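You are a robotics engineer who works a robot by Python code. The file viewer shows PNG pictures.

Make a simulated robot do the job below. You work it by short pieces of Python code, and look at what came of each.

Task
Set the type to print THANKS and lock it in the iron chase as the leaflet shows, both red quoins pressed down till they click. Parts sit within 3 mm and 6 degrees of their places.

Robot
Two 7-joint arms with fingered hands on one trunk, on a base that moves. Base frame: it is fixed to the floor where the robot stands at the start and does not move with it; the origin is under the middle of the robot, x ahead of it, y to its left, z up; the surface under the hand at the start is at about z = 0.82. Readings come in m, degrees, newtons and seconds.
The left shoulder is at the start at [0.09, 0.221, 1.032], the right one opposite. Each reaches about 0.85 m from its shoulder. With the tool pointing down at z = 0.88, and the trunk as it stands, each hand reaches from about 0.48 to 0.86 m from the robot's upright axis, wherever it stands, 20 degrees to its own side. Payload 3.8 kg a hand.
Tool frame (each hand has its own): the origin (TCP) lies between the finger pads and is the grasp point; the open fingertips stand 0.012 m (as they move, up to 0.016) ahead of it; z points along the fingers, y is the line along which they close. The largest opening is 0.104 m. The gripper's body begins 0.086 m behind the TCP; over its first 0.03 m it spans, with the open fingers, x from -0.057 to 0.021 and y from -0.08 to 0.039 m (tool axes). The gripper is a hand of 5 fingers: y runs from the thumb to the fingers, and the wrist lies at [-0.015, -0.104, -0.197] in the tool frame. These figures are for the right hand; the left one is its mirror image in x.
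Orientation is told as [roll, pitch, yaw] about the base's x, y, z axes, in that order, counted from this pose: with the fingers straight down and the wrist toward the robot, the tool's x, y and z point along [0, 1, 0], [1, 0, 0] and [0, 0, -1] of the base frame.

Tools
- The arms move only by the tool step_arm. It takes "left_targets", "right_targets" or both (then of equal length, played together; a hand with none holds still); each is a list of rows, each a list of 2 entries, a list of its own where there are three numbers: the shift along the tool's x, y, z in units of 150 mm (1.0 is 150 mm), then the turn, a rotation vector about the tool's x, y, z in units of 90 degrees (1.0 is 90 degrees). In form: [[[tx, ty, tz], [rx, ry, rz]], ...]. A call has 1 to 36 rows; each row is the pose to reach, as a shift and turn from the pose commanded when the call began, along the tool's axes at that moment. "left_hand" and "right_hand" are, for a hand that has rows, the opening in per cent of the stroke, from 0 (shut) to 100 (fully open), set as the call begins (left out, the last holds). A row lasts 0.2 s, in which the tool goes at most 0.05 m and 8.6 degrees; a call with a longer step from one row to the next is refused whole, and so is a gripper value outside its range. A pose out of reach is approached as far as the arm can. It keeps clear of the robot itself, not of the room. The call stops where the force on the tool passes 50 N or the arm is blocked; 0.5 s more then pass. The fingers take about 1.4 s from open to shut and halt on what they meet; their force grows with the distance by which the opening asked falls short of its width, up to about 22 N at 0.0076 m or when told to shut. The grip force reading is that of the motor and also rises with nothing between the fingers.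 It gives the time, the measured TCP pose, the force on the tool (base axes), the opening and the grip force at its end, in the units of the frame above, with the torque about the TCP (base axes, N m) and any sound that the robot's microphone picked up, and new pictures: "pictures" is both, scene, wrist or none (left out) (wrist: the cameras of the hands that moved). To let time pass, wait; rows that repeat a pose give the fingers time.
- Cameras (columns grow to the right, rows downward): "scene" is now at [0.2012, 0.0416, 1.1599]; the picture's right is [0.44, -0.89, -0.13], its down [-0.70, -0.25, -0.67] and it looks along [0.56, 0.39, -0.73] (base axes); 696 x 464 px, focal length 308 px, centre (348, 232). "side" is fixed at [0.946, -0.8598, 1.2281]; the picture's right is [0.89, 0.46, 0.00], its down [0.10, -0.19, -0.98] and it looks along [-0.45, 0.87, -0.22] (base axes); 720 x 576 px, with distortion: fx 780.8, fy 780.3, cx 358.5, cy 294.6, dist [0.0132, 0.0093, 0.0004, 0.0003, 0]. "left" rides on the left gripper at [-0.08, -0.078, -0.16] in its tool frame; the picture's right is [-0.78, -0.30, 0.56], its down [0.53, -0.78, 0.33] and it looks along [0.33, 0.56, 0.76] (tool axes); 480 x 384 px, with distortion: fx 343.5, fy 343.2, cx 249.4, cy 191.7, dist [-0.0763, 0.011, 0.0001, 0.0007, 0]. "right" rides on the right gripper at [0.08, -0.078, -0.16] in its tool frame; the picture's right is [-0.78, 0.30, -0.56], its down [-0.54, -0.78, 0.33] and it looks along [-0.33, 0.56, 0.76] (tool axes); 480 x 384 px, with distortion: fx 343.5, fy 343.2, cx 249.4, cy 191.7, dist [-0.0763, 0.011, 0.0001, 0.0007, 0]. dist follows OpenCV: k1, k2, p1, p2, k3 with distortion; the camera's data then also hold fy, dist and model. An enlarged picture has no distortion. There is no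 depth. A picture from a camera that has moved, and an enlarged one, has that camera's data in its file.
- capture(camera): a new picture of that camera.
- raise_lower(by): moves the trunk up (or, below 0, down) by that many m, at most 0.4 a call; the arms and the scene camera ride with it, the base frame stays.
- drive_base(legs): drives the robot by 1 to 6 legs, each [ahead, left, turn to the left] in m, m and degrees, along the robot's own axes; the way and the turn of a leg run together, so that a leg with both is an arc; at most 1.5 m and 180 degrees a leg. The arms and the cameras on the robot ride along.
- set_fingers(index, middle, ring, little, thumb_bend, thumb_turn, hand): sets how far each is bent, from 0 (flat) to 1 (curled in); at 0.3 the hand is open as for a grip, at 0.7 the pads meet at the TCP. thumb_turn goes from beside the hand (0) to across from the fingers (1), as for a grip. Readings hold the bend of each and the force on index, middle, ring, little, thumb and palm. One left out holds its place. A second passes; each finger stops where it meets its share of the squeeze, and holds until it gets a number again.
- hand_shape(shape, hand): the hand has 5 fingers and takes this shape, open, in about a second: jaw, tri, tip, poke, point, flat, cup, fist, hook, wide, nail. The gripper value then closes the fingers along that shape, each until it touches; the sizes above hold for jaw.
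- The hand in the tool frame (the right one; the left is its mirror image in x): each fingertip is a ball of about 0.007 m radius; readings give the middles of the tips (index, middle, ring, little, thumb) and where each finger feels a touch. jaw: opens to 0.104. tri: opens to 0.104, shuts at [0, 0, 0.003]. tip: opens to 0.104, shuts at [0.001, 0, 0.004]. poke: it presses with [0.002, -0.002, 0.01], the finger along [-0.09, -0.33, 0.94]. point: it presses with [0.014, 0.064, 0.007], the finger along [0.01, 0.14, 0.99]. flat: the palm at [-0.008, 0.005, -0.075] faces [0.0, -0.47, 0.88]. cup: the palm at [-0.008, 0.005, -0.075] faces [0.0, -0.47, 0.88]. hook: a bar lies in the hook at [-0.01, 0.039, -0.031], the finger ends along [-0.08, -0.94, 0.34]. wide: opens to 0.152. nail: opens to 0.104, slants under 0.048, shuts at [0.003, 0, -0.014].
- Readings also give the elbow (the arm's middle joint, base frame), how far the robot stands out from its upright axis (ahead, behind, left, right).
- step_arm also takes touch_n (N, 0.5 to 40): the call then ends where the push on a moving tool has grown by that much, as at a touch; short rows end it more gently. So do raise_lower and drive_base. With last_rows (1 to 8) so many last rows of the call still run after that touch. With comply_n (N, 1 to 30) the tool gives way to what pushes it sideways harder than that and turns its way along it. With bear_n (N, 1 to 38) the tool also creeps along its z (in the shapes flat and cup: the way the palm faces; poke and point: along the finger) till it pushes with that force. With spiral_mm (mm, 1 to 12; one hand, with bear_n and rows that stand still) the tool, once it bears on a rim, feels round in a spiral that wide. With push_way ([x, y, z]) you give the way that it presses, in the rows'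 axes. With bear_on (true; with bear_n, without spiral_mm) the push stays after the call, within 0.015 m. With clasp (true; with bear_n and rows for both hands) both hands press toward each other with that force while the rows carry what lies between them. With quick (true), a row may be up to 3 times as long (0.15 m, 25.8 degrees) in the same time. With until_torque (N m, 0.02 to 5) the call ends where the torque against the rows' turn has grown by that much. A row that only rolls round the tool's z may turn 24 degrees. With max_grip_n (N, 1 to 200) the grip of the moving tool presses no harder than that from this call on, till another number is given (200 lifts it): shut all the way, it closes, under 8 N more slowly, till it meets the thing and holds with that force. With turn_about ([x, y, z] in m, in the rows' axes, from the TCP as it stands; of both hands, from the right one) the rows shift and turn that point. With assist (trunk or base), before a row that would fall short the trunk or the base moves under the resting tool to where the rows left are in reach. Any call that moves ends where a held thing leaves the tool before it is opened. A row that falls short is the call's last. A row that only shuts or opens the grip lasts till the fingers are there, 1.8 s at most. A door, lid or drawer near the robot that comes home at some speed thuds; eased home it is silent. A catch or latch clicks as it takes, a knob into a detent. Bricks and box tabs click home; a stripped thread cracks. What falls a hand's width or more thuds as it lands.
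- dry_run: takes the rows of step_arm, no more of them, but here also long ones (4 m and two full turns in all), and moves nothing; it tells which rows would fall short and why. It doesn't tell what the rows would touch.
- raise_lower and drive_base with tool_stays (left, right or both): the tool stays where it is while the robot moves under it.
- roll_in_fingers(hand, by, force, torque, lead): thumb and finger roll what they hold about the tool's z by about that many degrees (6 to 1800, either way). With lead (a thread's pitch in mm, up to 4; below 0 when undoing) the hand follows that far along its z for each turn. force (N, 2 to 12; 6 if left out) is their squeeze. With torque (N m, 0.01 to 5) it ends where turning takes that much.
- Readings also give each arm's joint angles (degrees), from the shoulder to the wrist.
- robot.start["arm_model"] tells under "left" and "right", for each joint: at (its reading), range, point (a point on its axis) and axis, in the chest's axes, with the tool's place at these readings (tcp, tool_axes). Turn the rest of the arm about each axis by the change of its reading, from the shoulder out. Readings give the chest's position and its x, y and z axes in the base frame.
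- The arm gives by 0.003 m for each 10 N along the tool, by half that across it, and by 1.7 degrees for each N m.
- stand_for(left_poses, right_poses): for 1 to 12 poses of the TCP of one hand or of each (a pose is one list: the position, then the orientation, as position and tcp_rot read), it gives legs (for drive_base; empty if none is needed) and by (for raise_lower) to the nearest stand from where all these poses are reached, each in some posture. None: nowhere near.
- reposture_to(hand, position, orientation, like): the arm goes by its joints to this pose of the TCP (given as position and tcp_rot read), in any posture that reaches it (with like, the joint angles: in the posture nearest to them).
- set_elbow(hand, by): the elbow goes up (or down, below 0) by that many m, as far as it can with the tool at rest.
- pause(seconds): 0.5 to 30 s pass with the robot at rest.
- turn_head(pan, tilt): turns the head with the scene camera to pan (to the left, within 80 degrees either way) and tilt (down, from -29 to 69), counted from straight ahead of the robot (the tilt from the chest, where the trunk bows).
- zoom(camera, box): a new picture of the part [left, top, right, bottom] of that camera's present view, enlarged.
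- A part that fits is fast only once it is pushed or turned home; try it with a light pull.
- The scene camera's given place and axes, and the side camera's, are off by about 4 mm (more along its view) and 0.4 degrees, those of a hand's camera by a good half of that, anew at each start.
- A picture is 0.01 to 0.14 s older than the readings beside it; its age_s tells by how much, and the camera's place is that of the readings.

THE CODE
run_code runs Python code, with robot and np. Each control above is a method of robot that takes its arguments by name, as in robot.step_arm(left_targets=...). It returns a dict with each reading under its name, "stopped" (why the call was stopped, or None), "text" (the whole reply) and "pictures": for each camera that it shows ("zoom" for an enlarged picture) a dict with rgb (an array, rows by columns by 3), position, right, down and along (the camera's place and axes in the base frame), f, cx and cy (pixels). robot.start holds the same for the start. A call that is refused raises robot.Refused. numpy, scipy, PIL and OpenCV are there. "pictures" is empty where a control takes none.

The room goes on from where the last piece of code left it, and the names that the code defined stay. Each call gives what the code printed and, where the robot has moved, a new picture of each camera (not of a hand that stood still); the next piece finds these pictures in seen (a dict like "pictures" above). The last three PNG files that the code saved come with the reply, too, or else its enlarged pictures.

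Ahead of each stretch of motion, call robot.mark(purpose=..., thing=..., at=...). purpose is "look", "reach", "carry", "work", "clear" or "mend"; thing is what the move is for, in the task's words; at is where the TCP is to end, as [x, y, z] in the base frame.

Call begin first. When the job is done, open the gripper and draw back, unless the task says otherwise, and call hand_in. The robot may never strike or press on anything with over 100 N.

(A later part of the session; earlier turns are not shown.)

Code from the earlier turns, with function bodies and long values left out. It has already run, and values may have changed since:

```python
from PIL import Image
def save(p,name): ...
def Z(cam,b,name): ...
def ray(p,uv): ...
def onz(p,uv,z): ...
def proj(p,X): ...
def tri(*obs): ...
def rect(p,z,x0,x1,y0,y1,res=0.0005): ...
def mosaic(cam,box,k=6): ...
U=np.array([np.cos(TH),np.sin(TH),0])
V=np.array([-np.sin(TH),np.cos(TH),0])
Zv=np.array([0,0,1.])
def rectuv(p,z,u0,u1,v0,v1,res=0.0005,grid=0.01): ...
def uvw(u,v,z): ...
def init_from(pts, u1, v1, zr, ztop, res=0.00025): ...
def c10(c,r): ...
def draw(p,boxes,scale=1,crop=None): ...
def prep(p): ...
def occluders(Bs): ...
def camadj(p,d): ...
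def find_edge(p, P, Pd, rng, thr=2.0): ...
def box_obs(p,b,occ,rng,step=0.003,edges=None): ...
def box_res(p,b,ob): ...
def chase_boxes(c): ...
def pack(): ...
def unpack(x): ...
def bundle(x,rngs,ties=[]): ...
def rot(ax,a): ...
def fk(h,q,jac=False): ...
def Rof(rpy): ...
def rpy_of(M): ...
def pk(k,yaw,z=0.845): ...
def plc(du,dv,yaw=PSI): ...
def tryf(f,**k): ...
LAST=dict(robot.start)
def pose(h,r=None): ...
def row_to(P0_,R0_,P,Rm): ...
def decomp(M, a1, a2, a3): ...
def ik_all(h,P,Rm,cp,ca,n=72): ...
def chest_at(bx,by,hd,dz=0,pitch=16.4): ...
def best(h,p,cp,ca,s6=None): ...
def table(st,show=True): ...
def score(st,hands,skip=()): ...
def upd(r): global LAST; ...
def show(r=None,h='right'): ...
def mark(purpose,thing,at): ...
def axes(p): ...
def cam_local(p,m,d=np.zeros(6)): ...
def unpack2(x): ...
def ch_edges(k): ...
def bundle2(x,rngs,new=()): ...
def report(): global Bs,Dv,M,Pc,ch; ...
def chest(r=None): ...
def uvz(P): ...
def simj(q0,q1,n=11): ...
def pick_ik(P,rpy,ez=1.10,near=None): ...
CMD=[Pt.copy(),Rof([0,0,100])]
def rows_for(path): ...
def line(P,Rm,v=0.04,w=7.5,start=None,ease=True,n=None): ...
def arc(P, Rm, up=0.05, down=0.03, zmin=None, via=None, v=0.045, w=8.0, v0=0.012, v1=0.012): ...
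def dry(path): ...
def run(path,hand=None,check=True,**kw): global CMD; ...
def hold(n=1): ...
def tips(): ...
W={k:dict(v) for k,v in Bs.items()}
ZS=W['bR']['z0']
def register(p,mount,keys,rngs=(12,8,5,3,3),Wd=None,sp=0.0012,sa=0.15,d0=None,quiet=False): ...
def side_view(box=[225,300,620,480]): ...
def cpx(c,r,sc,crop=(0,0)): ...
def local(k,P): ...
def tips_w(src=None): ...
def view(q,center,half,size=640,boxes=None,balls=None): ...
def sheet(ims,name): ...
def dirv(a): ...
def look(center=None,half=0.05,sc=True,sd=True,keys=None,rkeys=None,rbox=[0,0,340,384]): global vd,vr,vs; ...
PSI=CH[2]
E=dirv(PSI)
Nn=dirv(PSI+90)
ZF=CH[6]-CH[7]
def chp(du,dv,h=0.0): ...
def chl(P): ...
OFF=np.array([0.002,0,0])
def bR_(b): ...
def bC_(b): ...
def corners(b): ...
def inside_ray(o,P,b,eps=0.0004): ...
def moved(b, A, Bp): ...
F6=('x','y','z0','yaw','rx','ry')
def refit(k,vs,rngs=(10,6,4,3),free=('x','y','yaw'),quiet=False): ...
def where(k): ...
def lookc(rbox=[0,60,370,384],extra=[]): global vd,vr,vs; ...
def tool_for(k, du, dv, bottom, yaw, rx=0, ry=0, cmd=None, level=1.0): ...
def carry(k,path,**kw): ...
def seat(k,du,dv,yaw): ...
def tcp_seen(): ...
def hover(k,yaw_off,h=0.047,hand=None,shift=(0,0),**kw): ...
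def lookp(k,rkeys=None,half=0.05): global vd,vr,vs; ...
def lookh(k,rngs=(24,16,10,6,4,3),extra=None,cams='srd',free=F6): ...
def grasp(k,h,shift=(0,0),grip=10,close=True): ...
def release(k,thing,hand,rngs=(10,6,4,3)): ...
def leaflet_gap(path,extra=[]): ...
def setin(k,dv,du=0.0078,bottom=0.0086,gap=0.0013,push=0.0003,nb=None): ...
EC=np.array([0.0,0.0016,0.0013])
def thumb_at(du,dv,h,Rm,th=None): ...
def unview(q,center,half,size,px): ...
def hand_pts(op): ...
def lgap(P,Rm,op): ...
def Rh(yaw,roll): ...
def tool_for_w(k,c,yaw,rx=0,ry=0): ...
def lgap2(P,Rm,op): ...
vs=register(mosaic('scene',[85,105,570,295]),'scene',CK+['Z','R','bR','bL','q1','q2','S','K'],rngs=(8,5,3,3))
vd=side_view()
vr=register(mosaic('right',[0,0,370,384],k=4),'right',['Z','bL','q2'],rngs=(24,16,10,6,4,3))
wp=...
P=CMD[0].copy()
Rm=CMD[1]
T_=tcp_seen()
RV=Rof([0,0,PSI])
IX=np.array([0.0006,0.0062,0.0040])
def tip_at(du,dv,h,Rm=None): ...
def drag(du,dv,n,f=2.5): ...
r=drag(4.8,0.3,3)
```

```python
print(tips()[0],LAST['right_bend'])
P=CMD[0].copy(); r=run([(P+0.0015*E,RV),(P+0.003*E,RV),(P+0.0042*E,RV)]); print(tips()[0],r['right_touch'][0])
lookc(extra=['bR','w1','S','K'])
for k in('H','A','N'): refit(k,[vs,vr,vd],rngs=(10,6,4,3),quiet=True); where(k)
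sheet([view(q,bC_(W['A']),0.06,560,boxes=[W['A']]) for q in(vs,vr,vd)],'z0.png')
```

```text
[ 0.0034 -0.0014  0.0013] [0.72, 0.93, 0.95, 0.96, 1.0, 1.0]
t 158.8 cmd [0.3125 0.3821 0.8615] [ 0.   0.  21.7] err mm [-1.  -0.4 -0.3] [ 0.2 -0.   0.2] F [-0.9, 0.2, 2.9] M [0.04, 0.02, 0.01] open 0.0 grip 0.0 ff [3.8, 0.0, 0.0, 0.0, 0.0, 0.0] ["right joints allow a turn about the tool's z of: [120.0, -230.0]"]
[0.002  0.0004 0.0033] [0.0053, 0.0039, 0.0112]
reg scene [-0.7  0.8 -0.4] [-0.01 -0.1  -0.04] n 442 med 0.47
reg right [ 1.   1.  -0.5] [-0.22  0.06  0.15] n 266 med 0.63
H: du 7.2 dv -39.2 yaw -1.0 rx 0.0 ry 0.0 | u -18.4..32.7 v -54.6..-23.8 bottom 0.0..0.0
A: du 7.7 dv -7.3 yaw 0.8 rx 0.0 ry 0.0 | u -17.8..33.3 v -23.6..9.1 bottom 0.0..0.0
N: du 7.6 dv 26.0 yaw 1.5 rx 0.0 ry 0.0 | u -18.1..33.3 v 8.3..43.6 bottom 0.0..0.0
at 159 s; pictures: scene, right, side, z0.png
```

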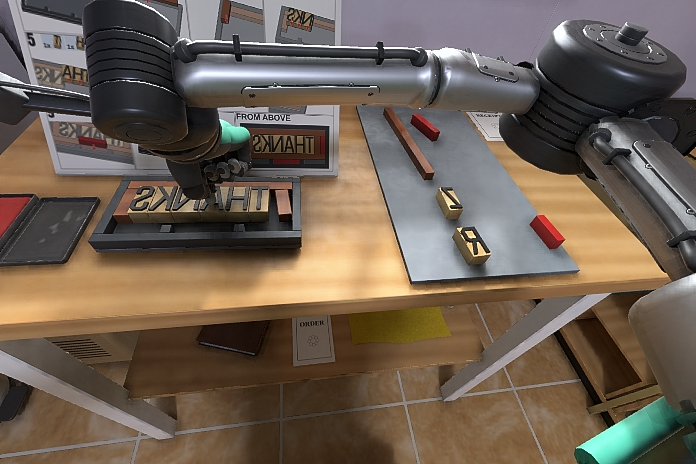

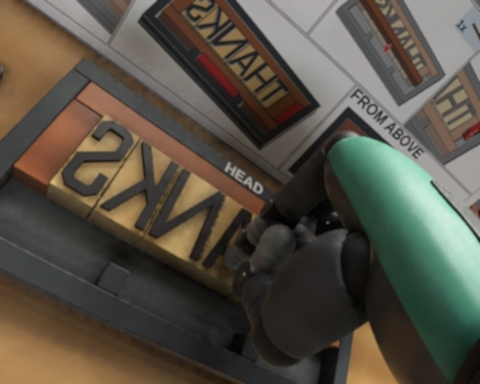

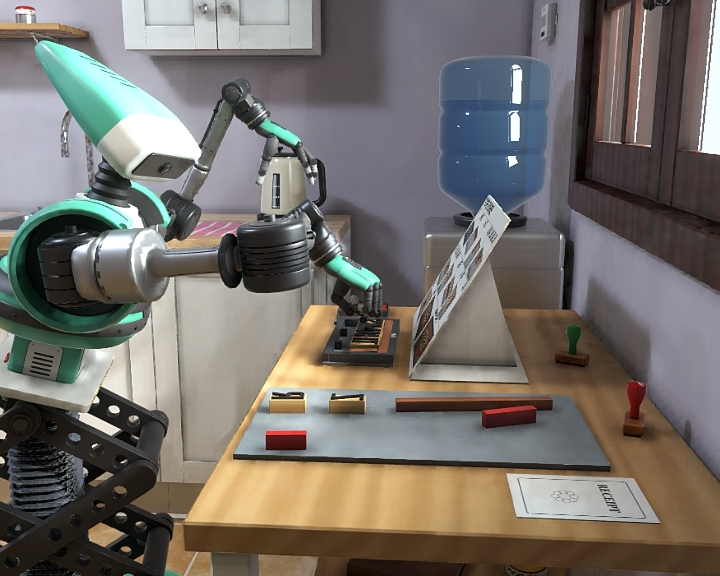

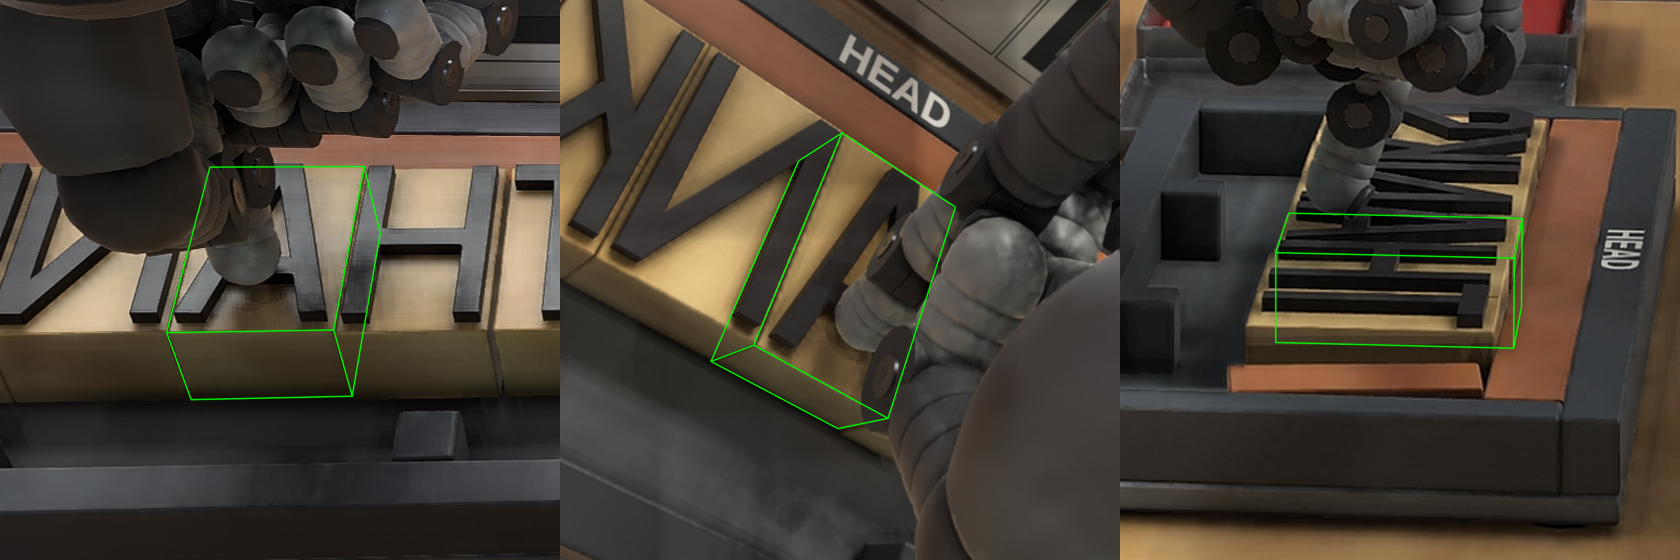

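```python
R12=Rof([0,-12,PSI])
mark('mend','short wooden block for the right side',tip_at(8,-87,24,R12)[0])
P=CMD[0].copy()
r=run([(P+0.004*Zv-0.002*E,RV),(P+0.012*Zv-0.003*E,RV),tip_at(-2,-25,52,Rof([0,-3,PSI])),tip_at(1,-62,52,Rof([0,-7,PSI])),tip_at(4,-92,46,Rof([0,-11,PSI])),tip_at(4.5,-101,37,R12),tip_at(4.5,-101.5,31,R12)])
lookc(extra=['bR','w1','S','K'])
T_=tcp_seen(); print('seen-cmd',(T_[0]-CMD[0])*1000,chl(tips_w(T_)[:1])*1000)
for k in('w2','T','H','A'): refit(k,[vs,vr,vd],rngs=(6,4,3),quiet=True); where(k)
sheet([view(q,bC_(W['w2'])+0.01*Zv,0.05,560,boxes=[W['w2']],balls=tips_w(T_)[:1]) for q in(vs,vr,vd)],'z0.png')
```

```text
t 160.7 cmd [0.3507 0.296  0.8588] [ -0.  -12.   21.7] err mm [-1.   0.7 -1.6] [ 0.2 -0.1 -0.1] F [0.0, 0.5, 0.1] M [0.03, 0.0, 0.0] open 0.0 grip 0.1 ff [0.0, 0.1, 0.1, 0.0, 0.0, 0.0] ["right joints allow a turn about the tool's z of: [80.0, -250.0]"]
reg scene [-0.8  0.4 -0.3] [ 0.02 -0.09 -0.02] n 387 med 0.43
reg right [0.6 0.9 0.4] [-0.07  0.01  0.05] n 99 med 0.67
seen-cmd [-0.3303  1.5333 -1.19  ] [[ -1.2704 -98.0381  28.1769]]
w2: du 6.5 dv -99.8 yaw 7.0 rx 0.0 ry 0.0 | u -19.7..32.7 v -111.6..-87.9 bottom 0.0..0.0
T: du 7.5 dv -67.4 yaw 0.3 rx 0.0 ry 0.0 | u -17.8..32.9 v -80.0..-54.8 bottom 0.0..0.0
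H: du 7.2 dv -39.5 yaw -1.6 rx 0.0 ry 0.0 | u -18.6..32.9 v -55.2..-23.9 bottom 0.0..0.0
A: du 7.7 dv -7.6 yaw 0.7 rx 0.0 ry 0.0 | u -17.8..33.2 v -23.9..8.7 bottom 0.0..0.0
at 161 s; pictures: scene, right, side, z0.png
```

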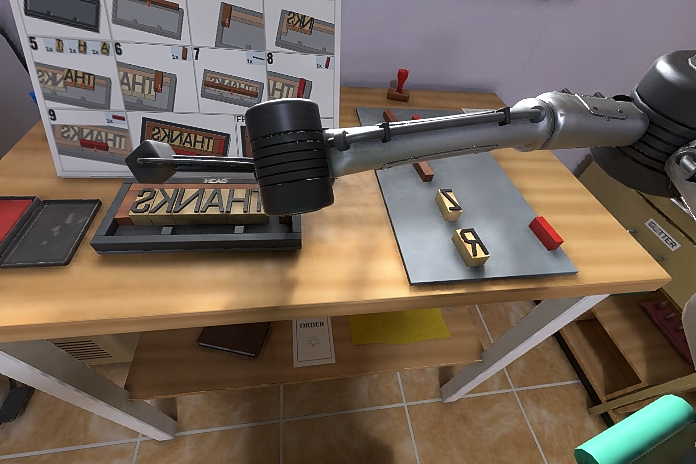

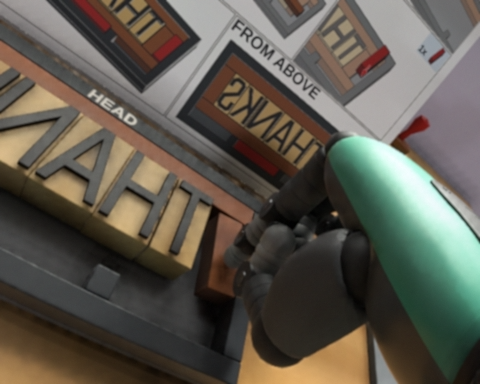

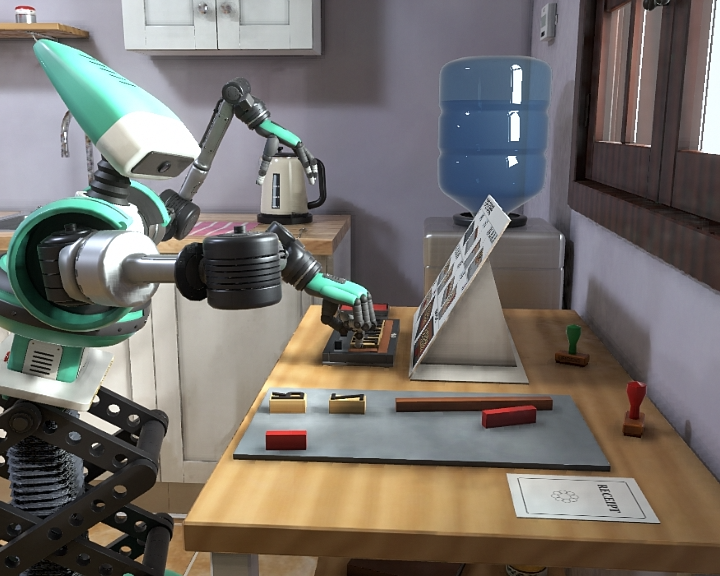

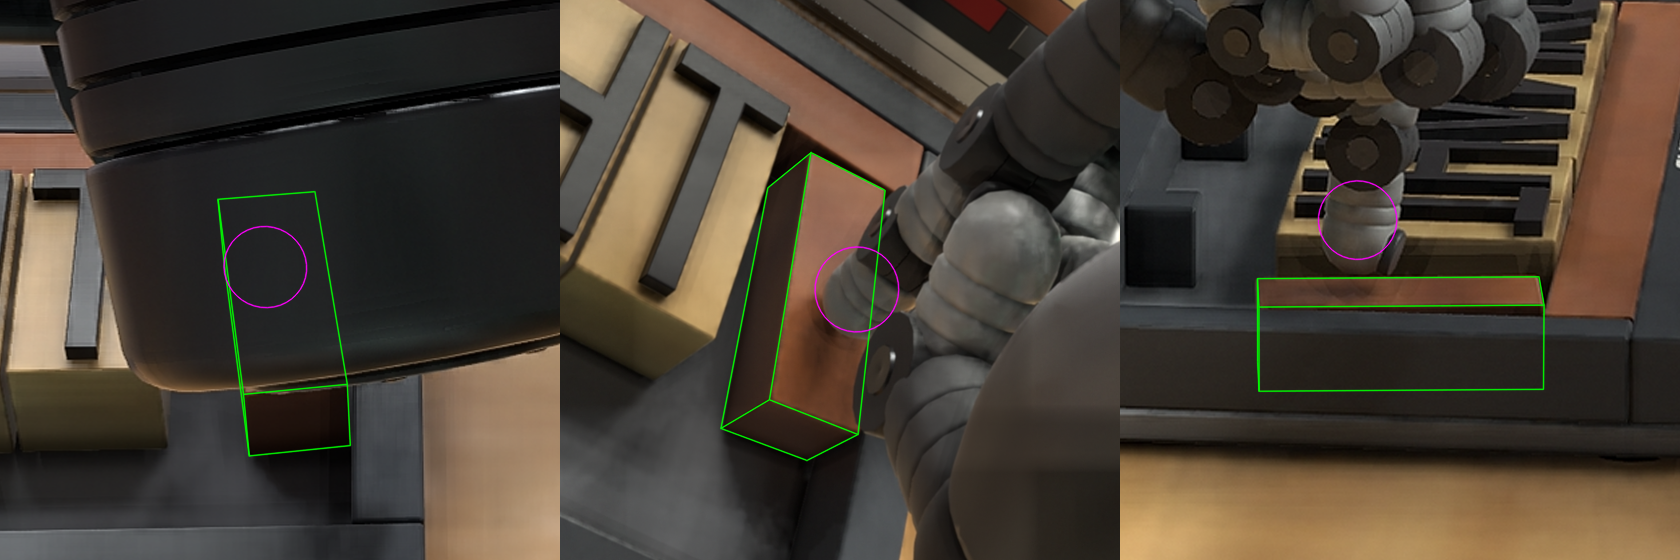

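```python
CMD[0]=CMD[0]-0.0027*Zv
P=CMD[0].copy()
r=run([(P+0.0045*E-0.0025*Nn-0.001*Zv,R12),(P+0.005*E-0.003*Nn-0.0042*Zv,R12)])
r=drag(3.0,15.5,5); print(tips()[0])
lookc(extra=['bR','w1','S','K']); seat('w2',0.0075,-0.0895,1)
refit('w2',[vs,vr,vd],rngs=(20,14,10,6,4,3)); where('w2')
for k in('T','H','A'): refit(k,[vs,vr,vd],rngs=(6,4,3),quiet=True); where(k)
sheet([view(q,bC_(W['w2'])+0.01*Zv,0.05,560,boxes=[W['w2']]) for q in(vs,vr,vd)],'z0.png')
```

```text
t 162.1 cmd [0.3564 0.2951 0.8519] [ -0.  -12.   21.7] err mm [-1.4  0.8  2.2] [ 0.2 -0.1 -0.1] F [0.2, -1.0, 2.0] M [-0.02, -0.01, -0.01] open 0.0 grip 0.1 ff [2.7, 0.0, 0.1, 0.1, 0.0, 0.0] ["right joints allow a turn about the tool's z of: [80.0, -250.0]"]
t 163.7 cmd [0.3535 0.3106 0.8519] [ -0.  -12.   21.7] err mm [-0.6 -0.7  2. ] [ 0.1 -0.2 -0.1] F [0.1, -0.9, 3.4] M [-0.03, -0.03, 0.0] open 0.0 grip 0.0 ff [2.9, 0.0, 0.0, 0.1, 0.1, 0.0] ["right joints allow a turn about the tool's z of: [80.0, -250.0]"]
[0.0017, 0.003, 0.0112]
[ 0.0025 -0.0001  0.0026]
reg scene [-0.6  0.4 -0.4] [ 0.02 -0.08 -0.03] n 393 med 0.41
reg right [0.1 0.4 0.4] [-0.1  -0.05  0.01] n 87 med 0.57
w2 shift [ 1.02 -3.52 -9.14] [(26, 1.22), (33, 1.13), (22, 1.3)]
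w2: du 7.2 dv -93.1 yaw -8.1 rx 0.0 ry 0.0 | u -19.2..33.5 v -105.5..-80.8 bottom 0.0..0.0
T: du 7.7 dv -67.7 yaw -0.3 rx 0.0 ry 0.0 | u -17.7..33.0 v -80.3..-55.1 bottom 0.0..0.0
H: du 7.2 dv -39.3 yaw -0.5 rx 0.0 ry 0.0 | u -18.2..32.7 v -54.5..-24.1 bottom 0.0..0.0
A: du 7.8 dv -7.4 yaw 0.9 rx 0.0 ry 0.0 | u -17.8..33.4 v -23.8..9.0 bottom 0.0..0.0
at 164 s; pictures: scene, right, side, z0.png
```

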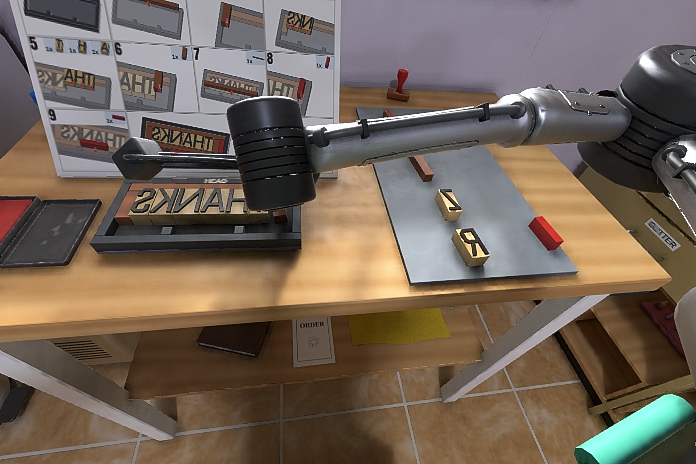

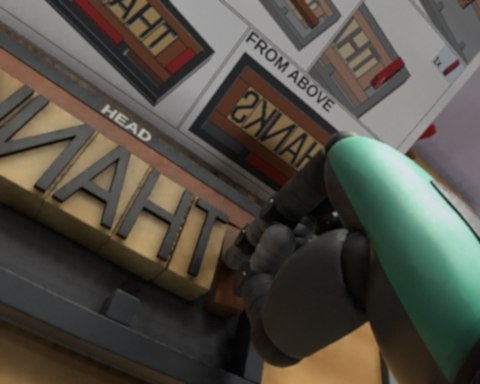

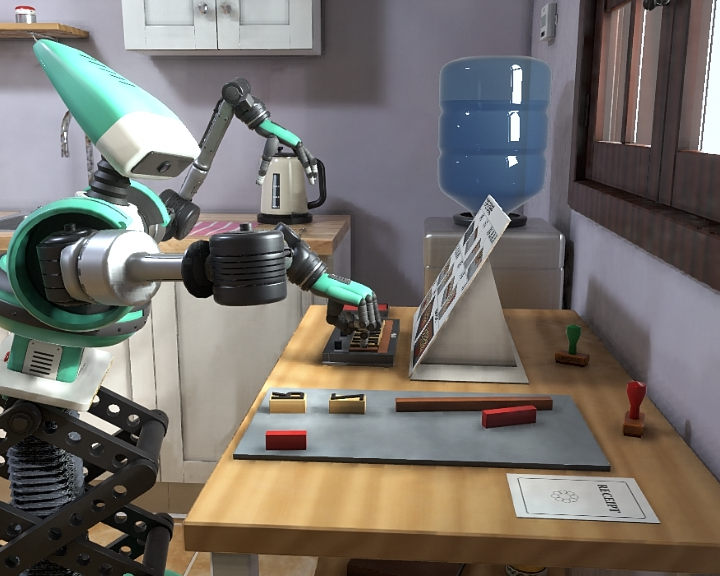

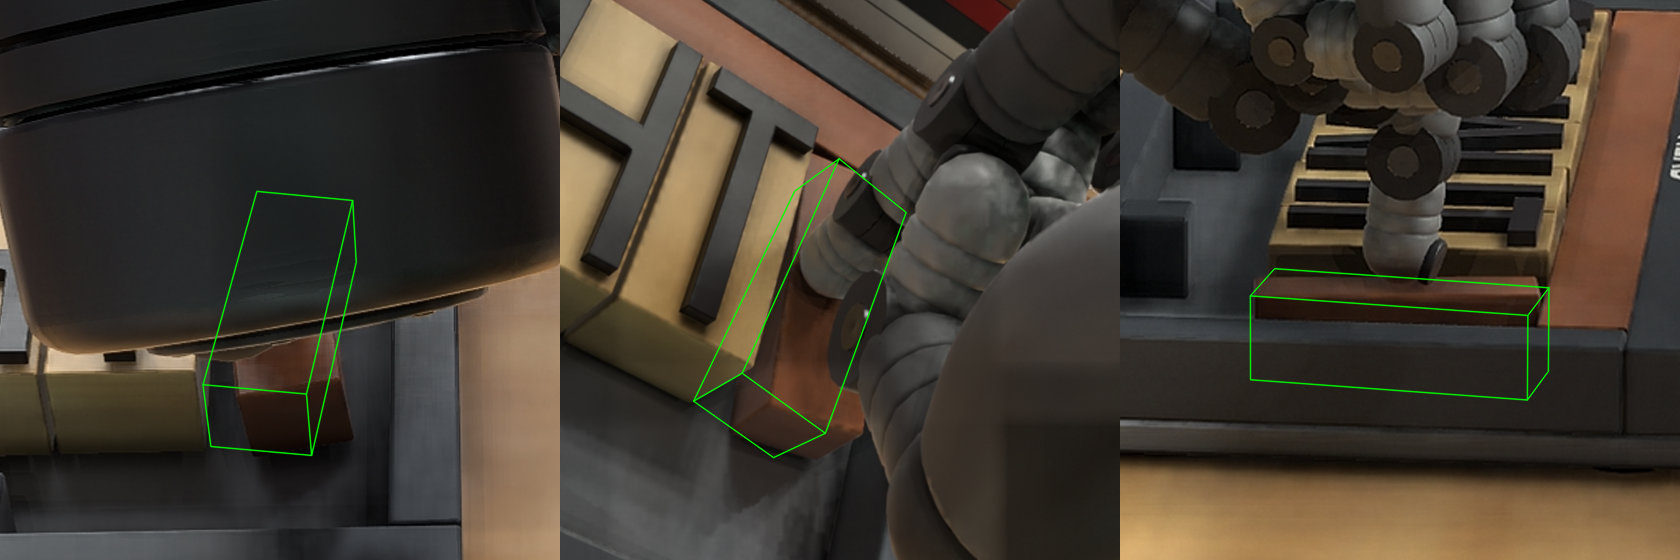

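```python
seat('w2',0.0070,-0.0925,8); W['w2'].update(rx=-8.,z0=ZF+0.0012)
refit('w2',[vs,vr,vd],rngs=(12,10,6,4,3),free=F6); where('w2')
T_=tcp_seen(); print(chl(tips_w(T_)[:1])*1000)
sheet([view(q,bC_(W['w2'])+0.005*Zv,0.04,560,boxes=[W['w2']]) for q in(vs,vr,vd)],'z0.png')
```

```text
w2 shift [-0.22 -0.02 -0.67  0.49  3.46  0.62] [(38, 0.54), (43, 1.95), (37, 0.47)]
w2: du 6.8 dv -92.4 yaw 8.5 rx -4.5 ry 0.6 | u -19.6..33.1 v -105.5..-79.4 bottom -0.4..1.5
[[  4.9242 -88.9321  25.3955]]
at 164 s; pictures: z0.png
```

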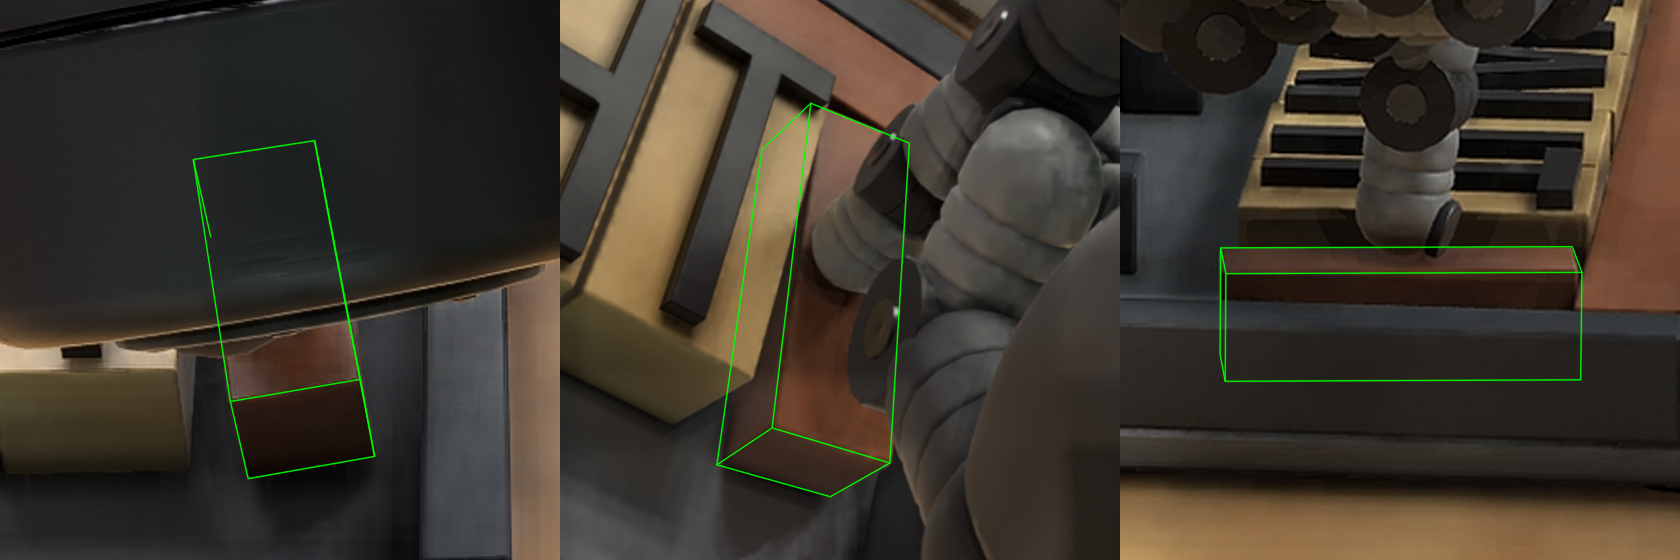

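```python
P=CMD[0].copy(); o=lambda a,b,c:(P+(a*E+b*Nn+c*Zv)/1000,R12)
r=run([o(0,-1,5),o(-2,-3,8),o(-11,-17,7),o(-12.5,-19.3,2),o(-12.5,-19.3,-3.0)])
print(r['right_touch'][0],tips()[0])
r=run([o(-12.3,-17,-3.3),o(-12,-14.5,-3.5),o(-11.7,-12.5,-3.5),o(-11.5,-11,-3.5)],touch_n=5)
print(r['right_touch'][0],tips()[0])
lookc(extra=['bR','w1','S','K']); seat('w2',0.0072,-0.089,2)
refit('w2',[vs,vr,vd],rngs=(14,10,6,4,3),free=F6); where('w2')
for k in('T','H','A'): refit(k,[vs,vr,vd],rngs=(6,4,3),quiet=True); where(k)
sheet([view(q,bC_(W['w2'])+0.005*Zv,0.04,560,boxes=[W['w2']]) for q in(vs,vr,vd)],'z0.png')
```

```text
t 165.1 cmd [0.349  0.2881 0.8489] [ -0.  -12.   21.7] err mm [-0.8  0.8  4.5] [ 0.1 -0.2 -0.2] F [-0.5, -0.3, 6.5] M [0.0, -0.02, 0.0] open 0.0 grip 0.1 ff [5.9, 0.0, 0.0, 0.0, 0.0, 0.0] ["right joints allow a turn about the tool's z of: [70.0, -260.0]"]
[-0.0028, 0.0031, 0.0103] [0.0023 0.0008 0.003 ]
t 166.3 cmd [0.3469 0.2961 0.8484] [ -0.  -12.   21.7] err mm [-0.5 -0.6  1.6] [ 0.1 -0.1 -0.2] F [0.1, -1.9, 0.8] M [-0.01, 0.0, 0.0] open 0.0 grip 0.0 ff [1.7, 0.1, 0.0, 0.0, 0.0, 0.0] ["right joints allow a turn about the tool's z of: [70.0, -260.0]"]
[0.0069, -0.0004, 0.0067] [0.0023 0.0008 0.003 ]
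reg scene [-0.5  0.6 -0.4] [ 0.   -0.08 -0.01] n 391 med 0.5
reg right [0.4 0.6 1. ] [-0.04  0.09 -0.04] n 104 med 0.77
w2 shift [-1.58  1.78  0.36 -3.19 -0.3   0.55] [(3, 1.15), (38, 0.71), (27, 0.26)]
w2: du 6.4 dv -86.8 yaw -1.2 rx -0.3 ry 0.5 | u -19.2..32.0 v -96.2..-77.3 bottom 0.1..0.6
T: du 7.7 dv -65.3 yaw -0.5 rx 0.0 ry 0.0 | u -17.7..33.1 v -78.0..-52.6 bottom 0.0..0.0
H: du 7.4 dv -38.9 yaw -2.3 rx 0.0 ry 0.0 | u -18.6..33.3 v -54.9..-23.0 bottom 0.0..0.0
A: du 7.8 dv -7.1 yaw 0.1 rx 0.0 ry 0.0 | u -17.5..33.2 v -23.1..9.0 bottom 0.0..0.0
at 166 s; pictures: scene, right, side, z0.png
```

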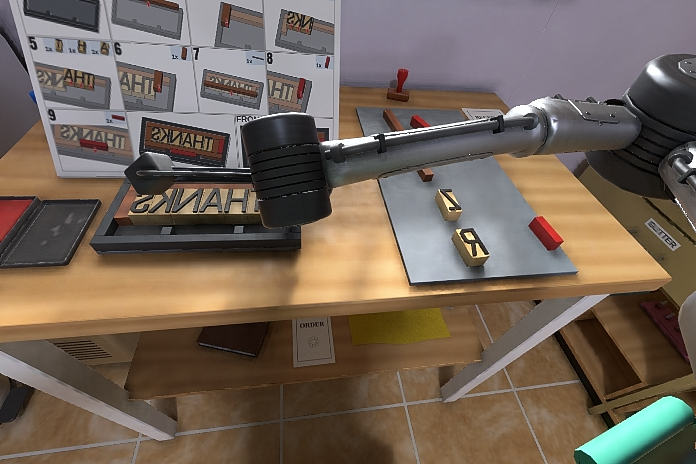

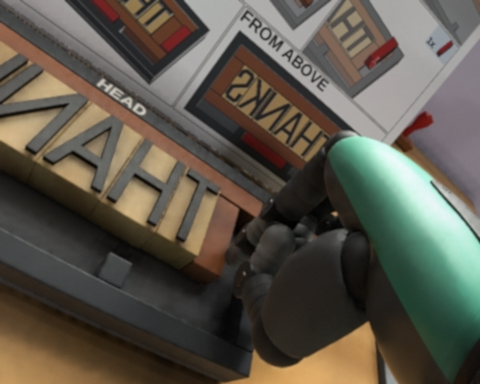

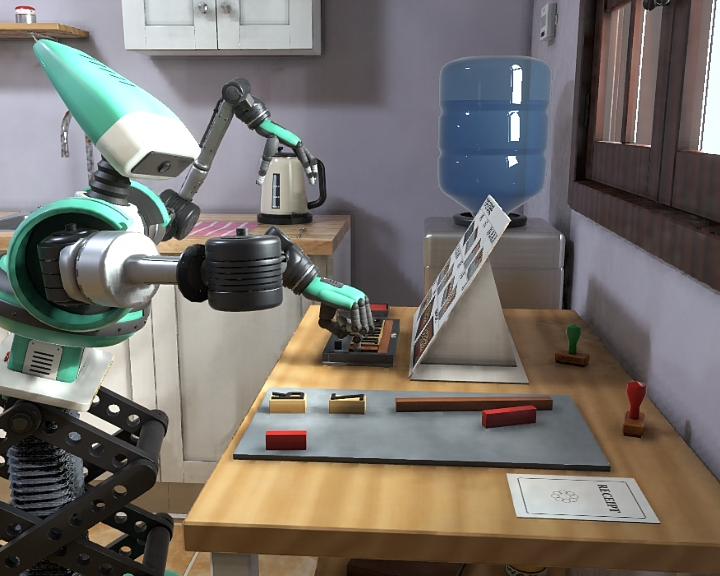

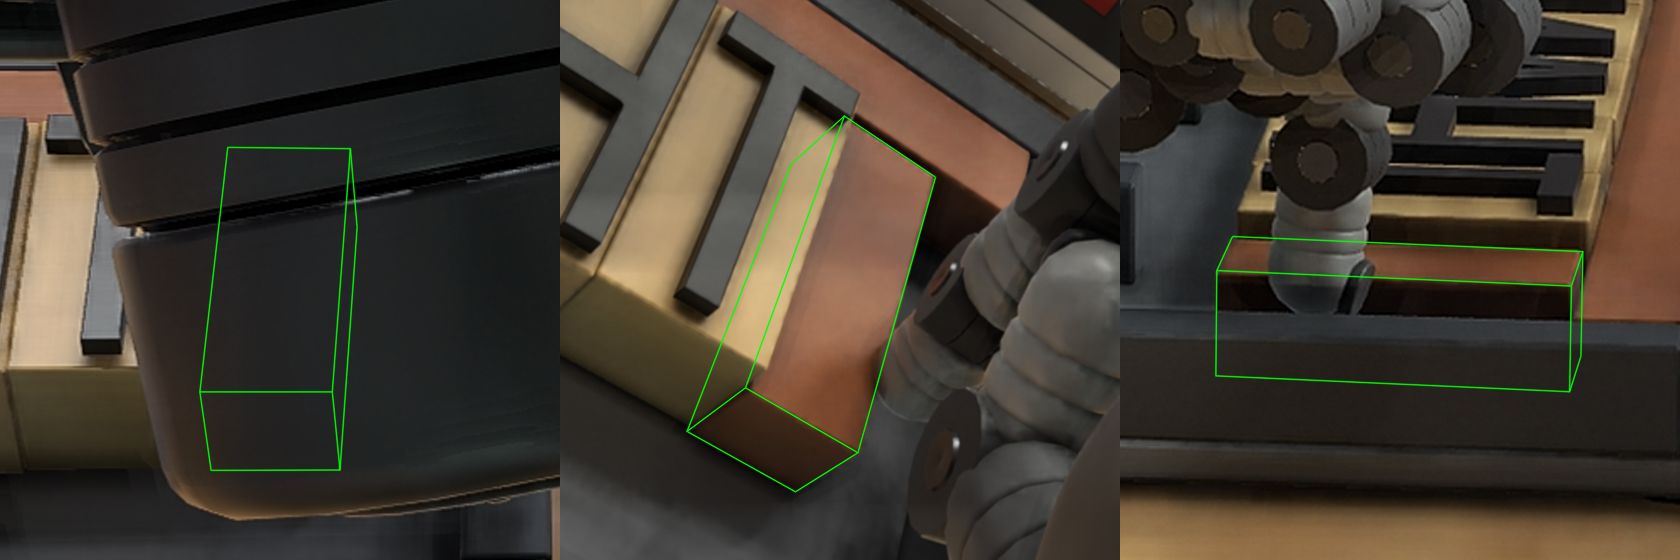

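```python
P=CMD[0].copy()
r=run([o(1.3,-0.3,-0.2),o(2.6,-0.5,-0.3),o(3.4,-0.5,-0.3)]); print(r['right_touch'][0],tips()[0])
lookc(extra=['bR','w1','S','K'])
refit('w2',[vs,vr,vd],rngs=(10,6,4,3),free=F6); where('w2')
sheet([view(q,bC_(W['w2'])+0.005*Zv,0.04,560,boxes=[W['w2']]) for q in(vr,vd)],'z0.png')
```

```text
t 167.3 cmd [0.3502 0.2969 0.8481] [ -0.  -12.   21.7] err mm [-1.2 -0.5  1.1] [-0.1 -0.  -0.1] F [0.2, -2.8, 1.7] M [-0.01, 0.02, 0.01] open 0.0 grip 0.1 ff [2.4, 0.0, 0.0, 0.1, 0.0, 0.0] ["right joints allow a turn about the tool's z of: [70.0, -260.0]"]
[0.0071, -0.0007, 0.0053] [ 0.0023 -0.0014  0.0038]
reg scene [-0.7  0.6 -0.4] [ 0.01 -0.1  -0.02] n 395 med 0.5
reg right [ 1.5  1.2 -0.6] [-0.07  0.11  0.06] n 100 med 0.68
w2 shift [ 0.22  0.29 -0.19 -0.2   0.18 -0.62] [(13, 1.3), (39, 1.08), (43, 0.39)]
w2: du 6.7 dv -86.6 yaw -1.4 rx -0.1 ry -0.1 | u -18.8..32.2 v -96.0..-77.1 bottom 0.1..0.2
at 167 s; pictures: scene, side, z0.png
```

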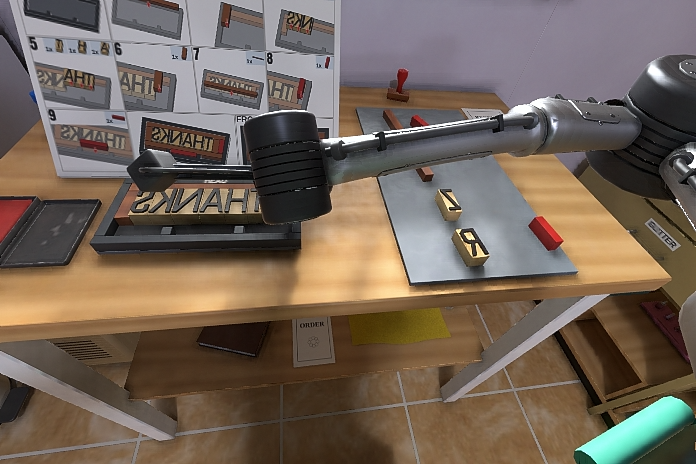

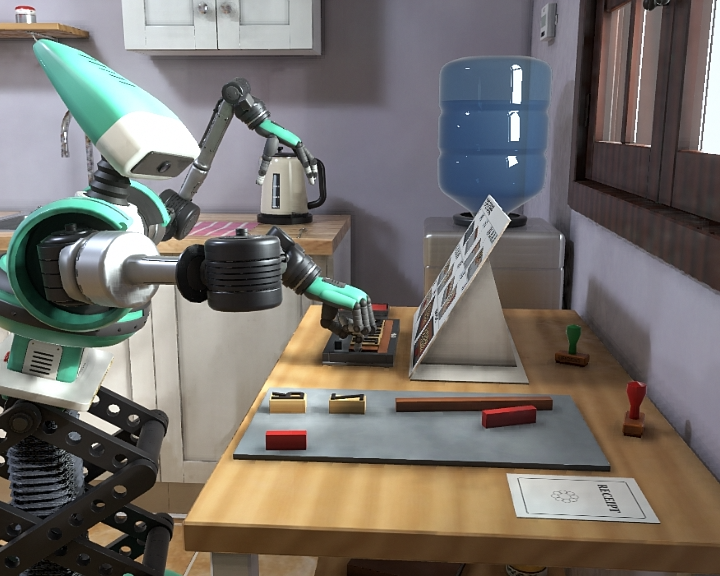

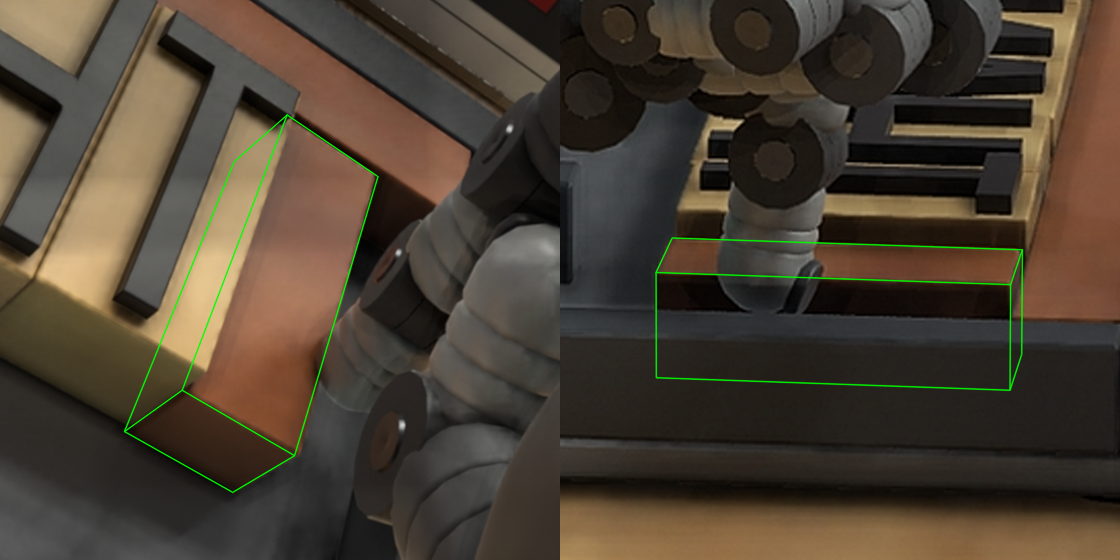

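```python
T_=tcp_seen(); print(chl(tips_w(T_)[:1])*1000,(T_[0]-CMD[0])*1000)
IX=np.array([0.0025,0.0010,0.0038])
print(chl(CMD[0]+EC+CMD[1]@IX)*1000)
mark('mend','short wooden block for the right side',tip_at(-23,-87.5,14,R12)[0])
r=run([tip_at(-7,-104.8,20,R12),tip_at(-16,-104.8,21,R12),tip_at(-29,-104,20,R12),tip_at(-32,-96,17,R12),tip_at(-31,-88,14,R12),tip_at(-27,-87.5,14,R12),tip_at(-23.5,-87.5,14,R12)])
print(r['right_touch'][0],tips()[0])
lookc(extra=['bR','w1','S','K']); seat('w2',0.0072,-0.087,0)
refit('w2',[vs,vr,vd],rngs=(10,6,4,3)); where('w2')
sheet([view(q,bC_(W['w2'])+0.005*Zv,0.04,560,boxes=[W['w2']]) for q in(vr,vd)],'z0.png')
```

```text
[[ -3.382  -99.7027  17.9383]] [0.0525 0.6577 0.3262]
[[ -0.7279 -98.6     19.4145]]
t 169.0 cmd [0.3249 0.2988 0.8427] [ -0.  -12.   21.7] err mm [-1.8  0.6  1.5] [-0.1 -0.  -0. ] F [-0.6, -0.1, 0.6] M [-0.02, -0.02, 0.0] open 0.0 grip 0.0 ff [0.5, 0.0, 0.0, 0.0, 0.0, 0.0] ["right joints allow a turn about the tool's z of: [70.0, -260.0]"]
[0.0061, 0.0066, 0.0024] [ 0.0027 -0.0016  0.0032]
reg scene [-0.7  0.6 -0.5] [ 0.01 -0.1  -0.03] n 302 med 0.63
reg right [ 0.4  0.7 -0.6] [ 0.08 -0.09  0.04] n 94 med 0.65
w2 shift [ 0.21  0.28 -0.52] [(27, 0.73), (31, 1.28), (40, 0.67)]
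w2: du 7.5 dv -86.8 yaw -0.5 rx 0.0 ry 0.0 | u -17.9..32.9 v -95.9..-77.7 bottom 0.0..0.0
at 169 s; pictures: scene, right, side, z0.png
```

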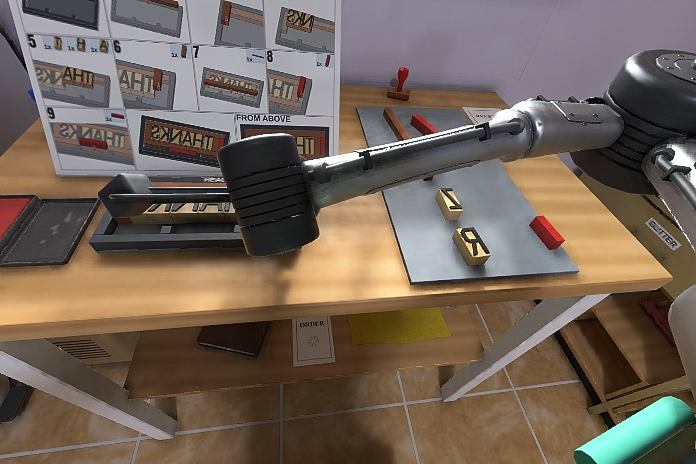

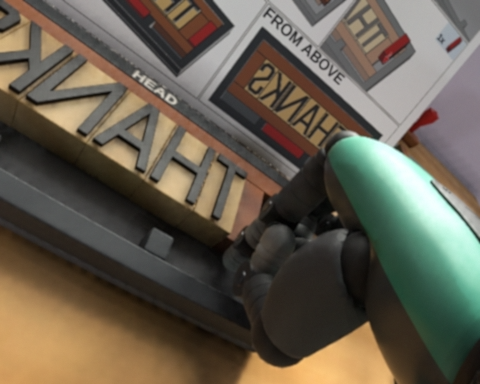

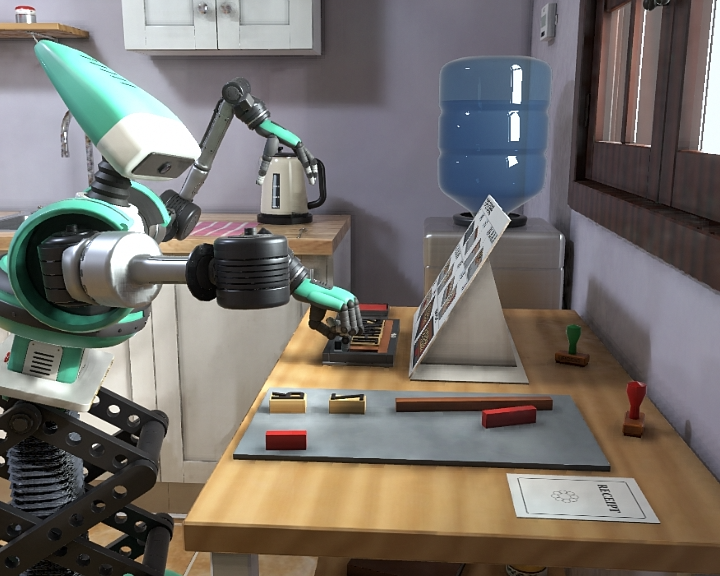

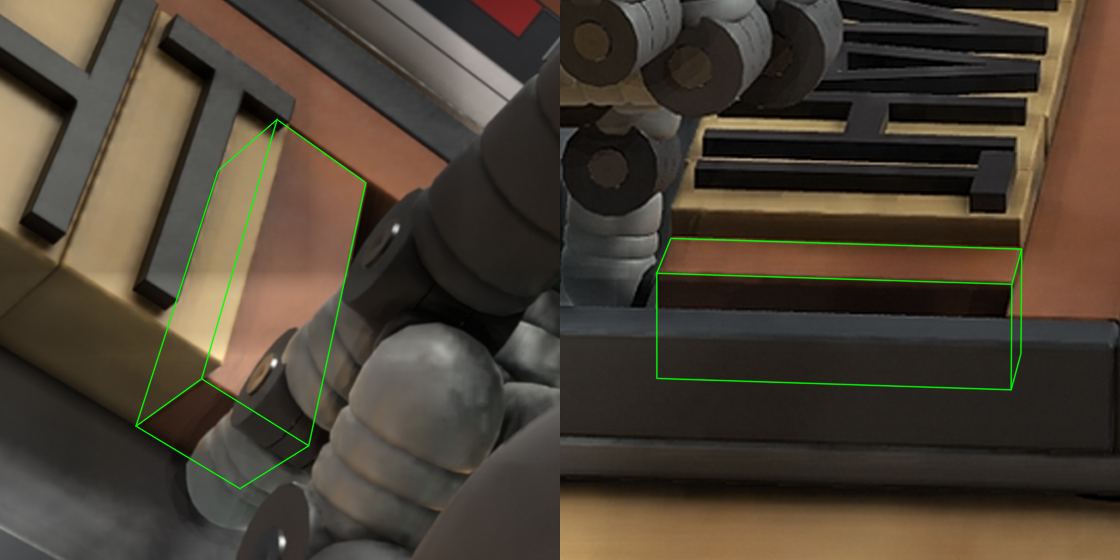

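```python
mark('clear','short wooden block for the right side',tip_at(-31,-90,50,R12)[0])
r=run([tip_at(-29,-87.5,14,R12),tip_at(-32,-87.5,15,R12),tip_at(-32,-88,26,R12)])
b=W['bL']; mark('reach','long wooden bar for the foot of the type',[b['x'],b['y'],ZS+0.017])
P=np.array([b['x'],b['y'],ZS+0.055])-OFF; Rm=Rof([0,0,b['yaw']+90])
path=arc(P,Rm,up=0.045,down=0.015,v0=0.02,v1=0.02,via=-0.04*U-0.03*V)
print(min(lgap2(*p,0.02) for p in path),dry(path+[(P-[0,0,0.038],Rm)]))
if 'every row' in dry(path+[(P-[0,0,0.038],Rm)]):
    r=run(path); r=upd(robot.hand_shape(shape='tri',hand='right')); print(tips(),r['right_joint angles'])
    lookp('bL',half=0.07)
    for k in('w2','T','H','A','N','K','S','w1','bR'): refit(k,[vs,vd],rngs=(5,4,3),quiet=True); where(k)
    Image.fromarray(view(vs,chp(0,0,0.02),0.13,1300)[350:950]).save('z2.png')
```

```text
t 170.4 cmd [0.3172 0.2952 0.8547] [ -0.  -12.   21.7] err mm [-1.4  0.3 -0.3] [-0.1 -0.  -0.1] F [0.6, 0.3, 0.4] M [0.03, 0.01, 0.02] open 0.0 grip 0.1 ff [0.0, 0.0, 0.0, 0.1, 0.0, 0.0] ["right joints allow a turn about the tool's z of: [70.0, -260.0]"]
0.06086788085885848 every row is in reach
t 173.8 cmd [0.6078 0.1574 0.8817] [  0.    0.  119.4] err mm [-0.9  0.7  1.8] [-0.  -0.1 -0. ] F [0.5, 0.0, -0.3] M [-0.03, 0.01, 0.01] open 0.0 grip 0.1 ff [0.0, 0.0, 0.1, 0.0, 0.1, 0.1] ["right joints allow a turn about the tool's z of: [210.0, 0.0]"]
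[[ 0.0059  0.0556  0.0034]
 [-0.0088  0.0533  0.0045]
 [-0.025  -0.0074 -0.0546]
 [-0.0366 -0.0092 -0.0613]
 [-0.0004 -0.0571  0.0027]] [111.4, 42.1, -85.8, 35.7, 123.1, -95.3, -86.0]
reg scene [-0.2  0.7  0. ] [-0.01 -0.01 -0.02] n 764 med 0.53
reg right [0.7 0.9 1. ] [-0.06 -0.08  0.08] n 102 med 0.48
bL shift [-0.02  0.02  0.02] [(66, 0.31), (43, 0.41), (67, 0.36)]
seen-cmd [-0.1  1.4  2.5] [-0.04 -0.31 -0.04] tcp in part [-1.1  2.2 57.5]
w2: du 7.5 dv -87.1 yaw 0.8 rx 0.0 ry 0.0 | u -18.0..32.9 v -96.3..-78.0 bottom 0.0..0.0
T: du 7.6 dv -64.9 yaw 0.3 rx 0.0 ry 0.0 | u -17.7..33.0 v -77.6..-52.3 bottom 0.0..0.0
H: du 7.1 dv -37.4 yaw 0.5 rx 0.0 ry 0.0 | u -18.3..32.6 v -52.6..-22.2 bottom 0.0..0.0
A: du 7.7 dv -6.4 yaw 0.1 rx 0.0 ry 0.0 | u -17.6..33.1 v -22.4..9.7 bottom 0.0..0.0
N: du 7.5 dv 26.7 yaw 0.4 rx 0.0 ry 0.0 | u -17.8..32.9 v 9.5..43.8 bottom 0.0..0.0
K: du 7.3 dv 57.6 yaw 0.4 rx 0.0 ry 0.0 | u -18.1..32.7 v 43.5..71.7 bottom 0.0..0.0
S: du 7.3 dv 83.4 yaw 0.8 rx 0.0 ry 0.0 | u -18.1..32.8 v 71.7..95.1 bottom 0.0..0.0
w1: du 7.1 dv 103.6 yaw 0.1 rx 0.0 ry 0.0 | u -18.1..32.3 v 94.8..112.5 bottom 0.0..0.0
bR: du 41.1 dv 0.1 yaw -90.0 rx 0.0 ry 0.0 | u 33.2..49.0 v -111.9..112.1 bottom 0.0..0.0
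at 213 s; pictures: scene, right, side, z0.png, z2.png
```

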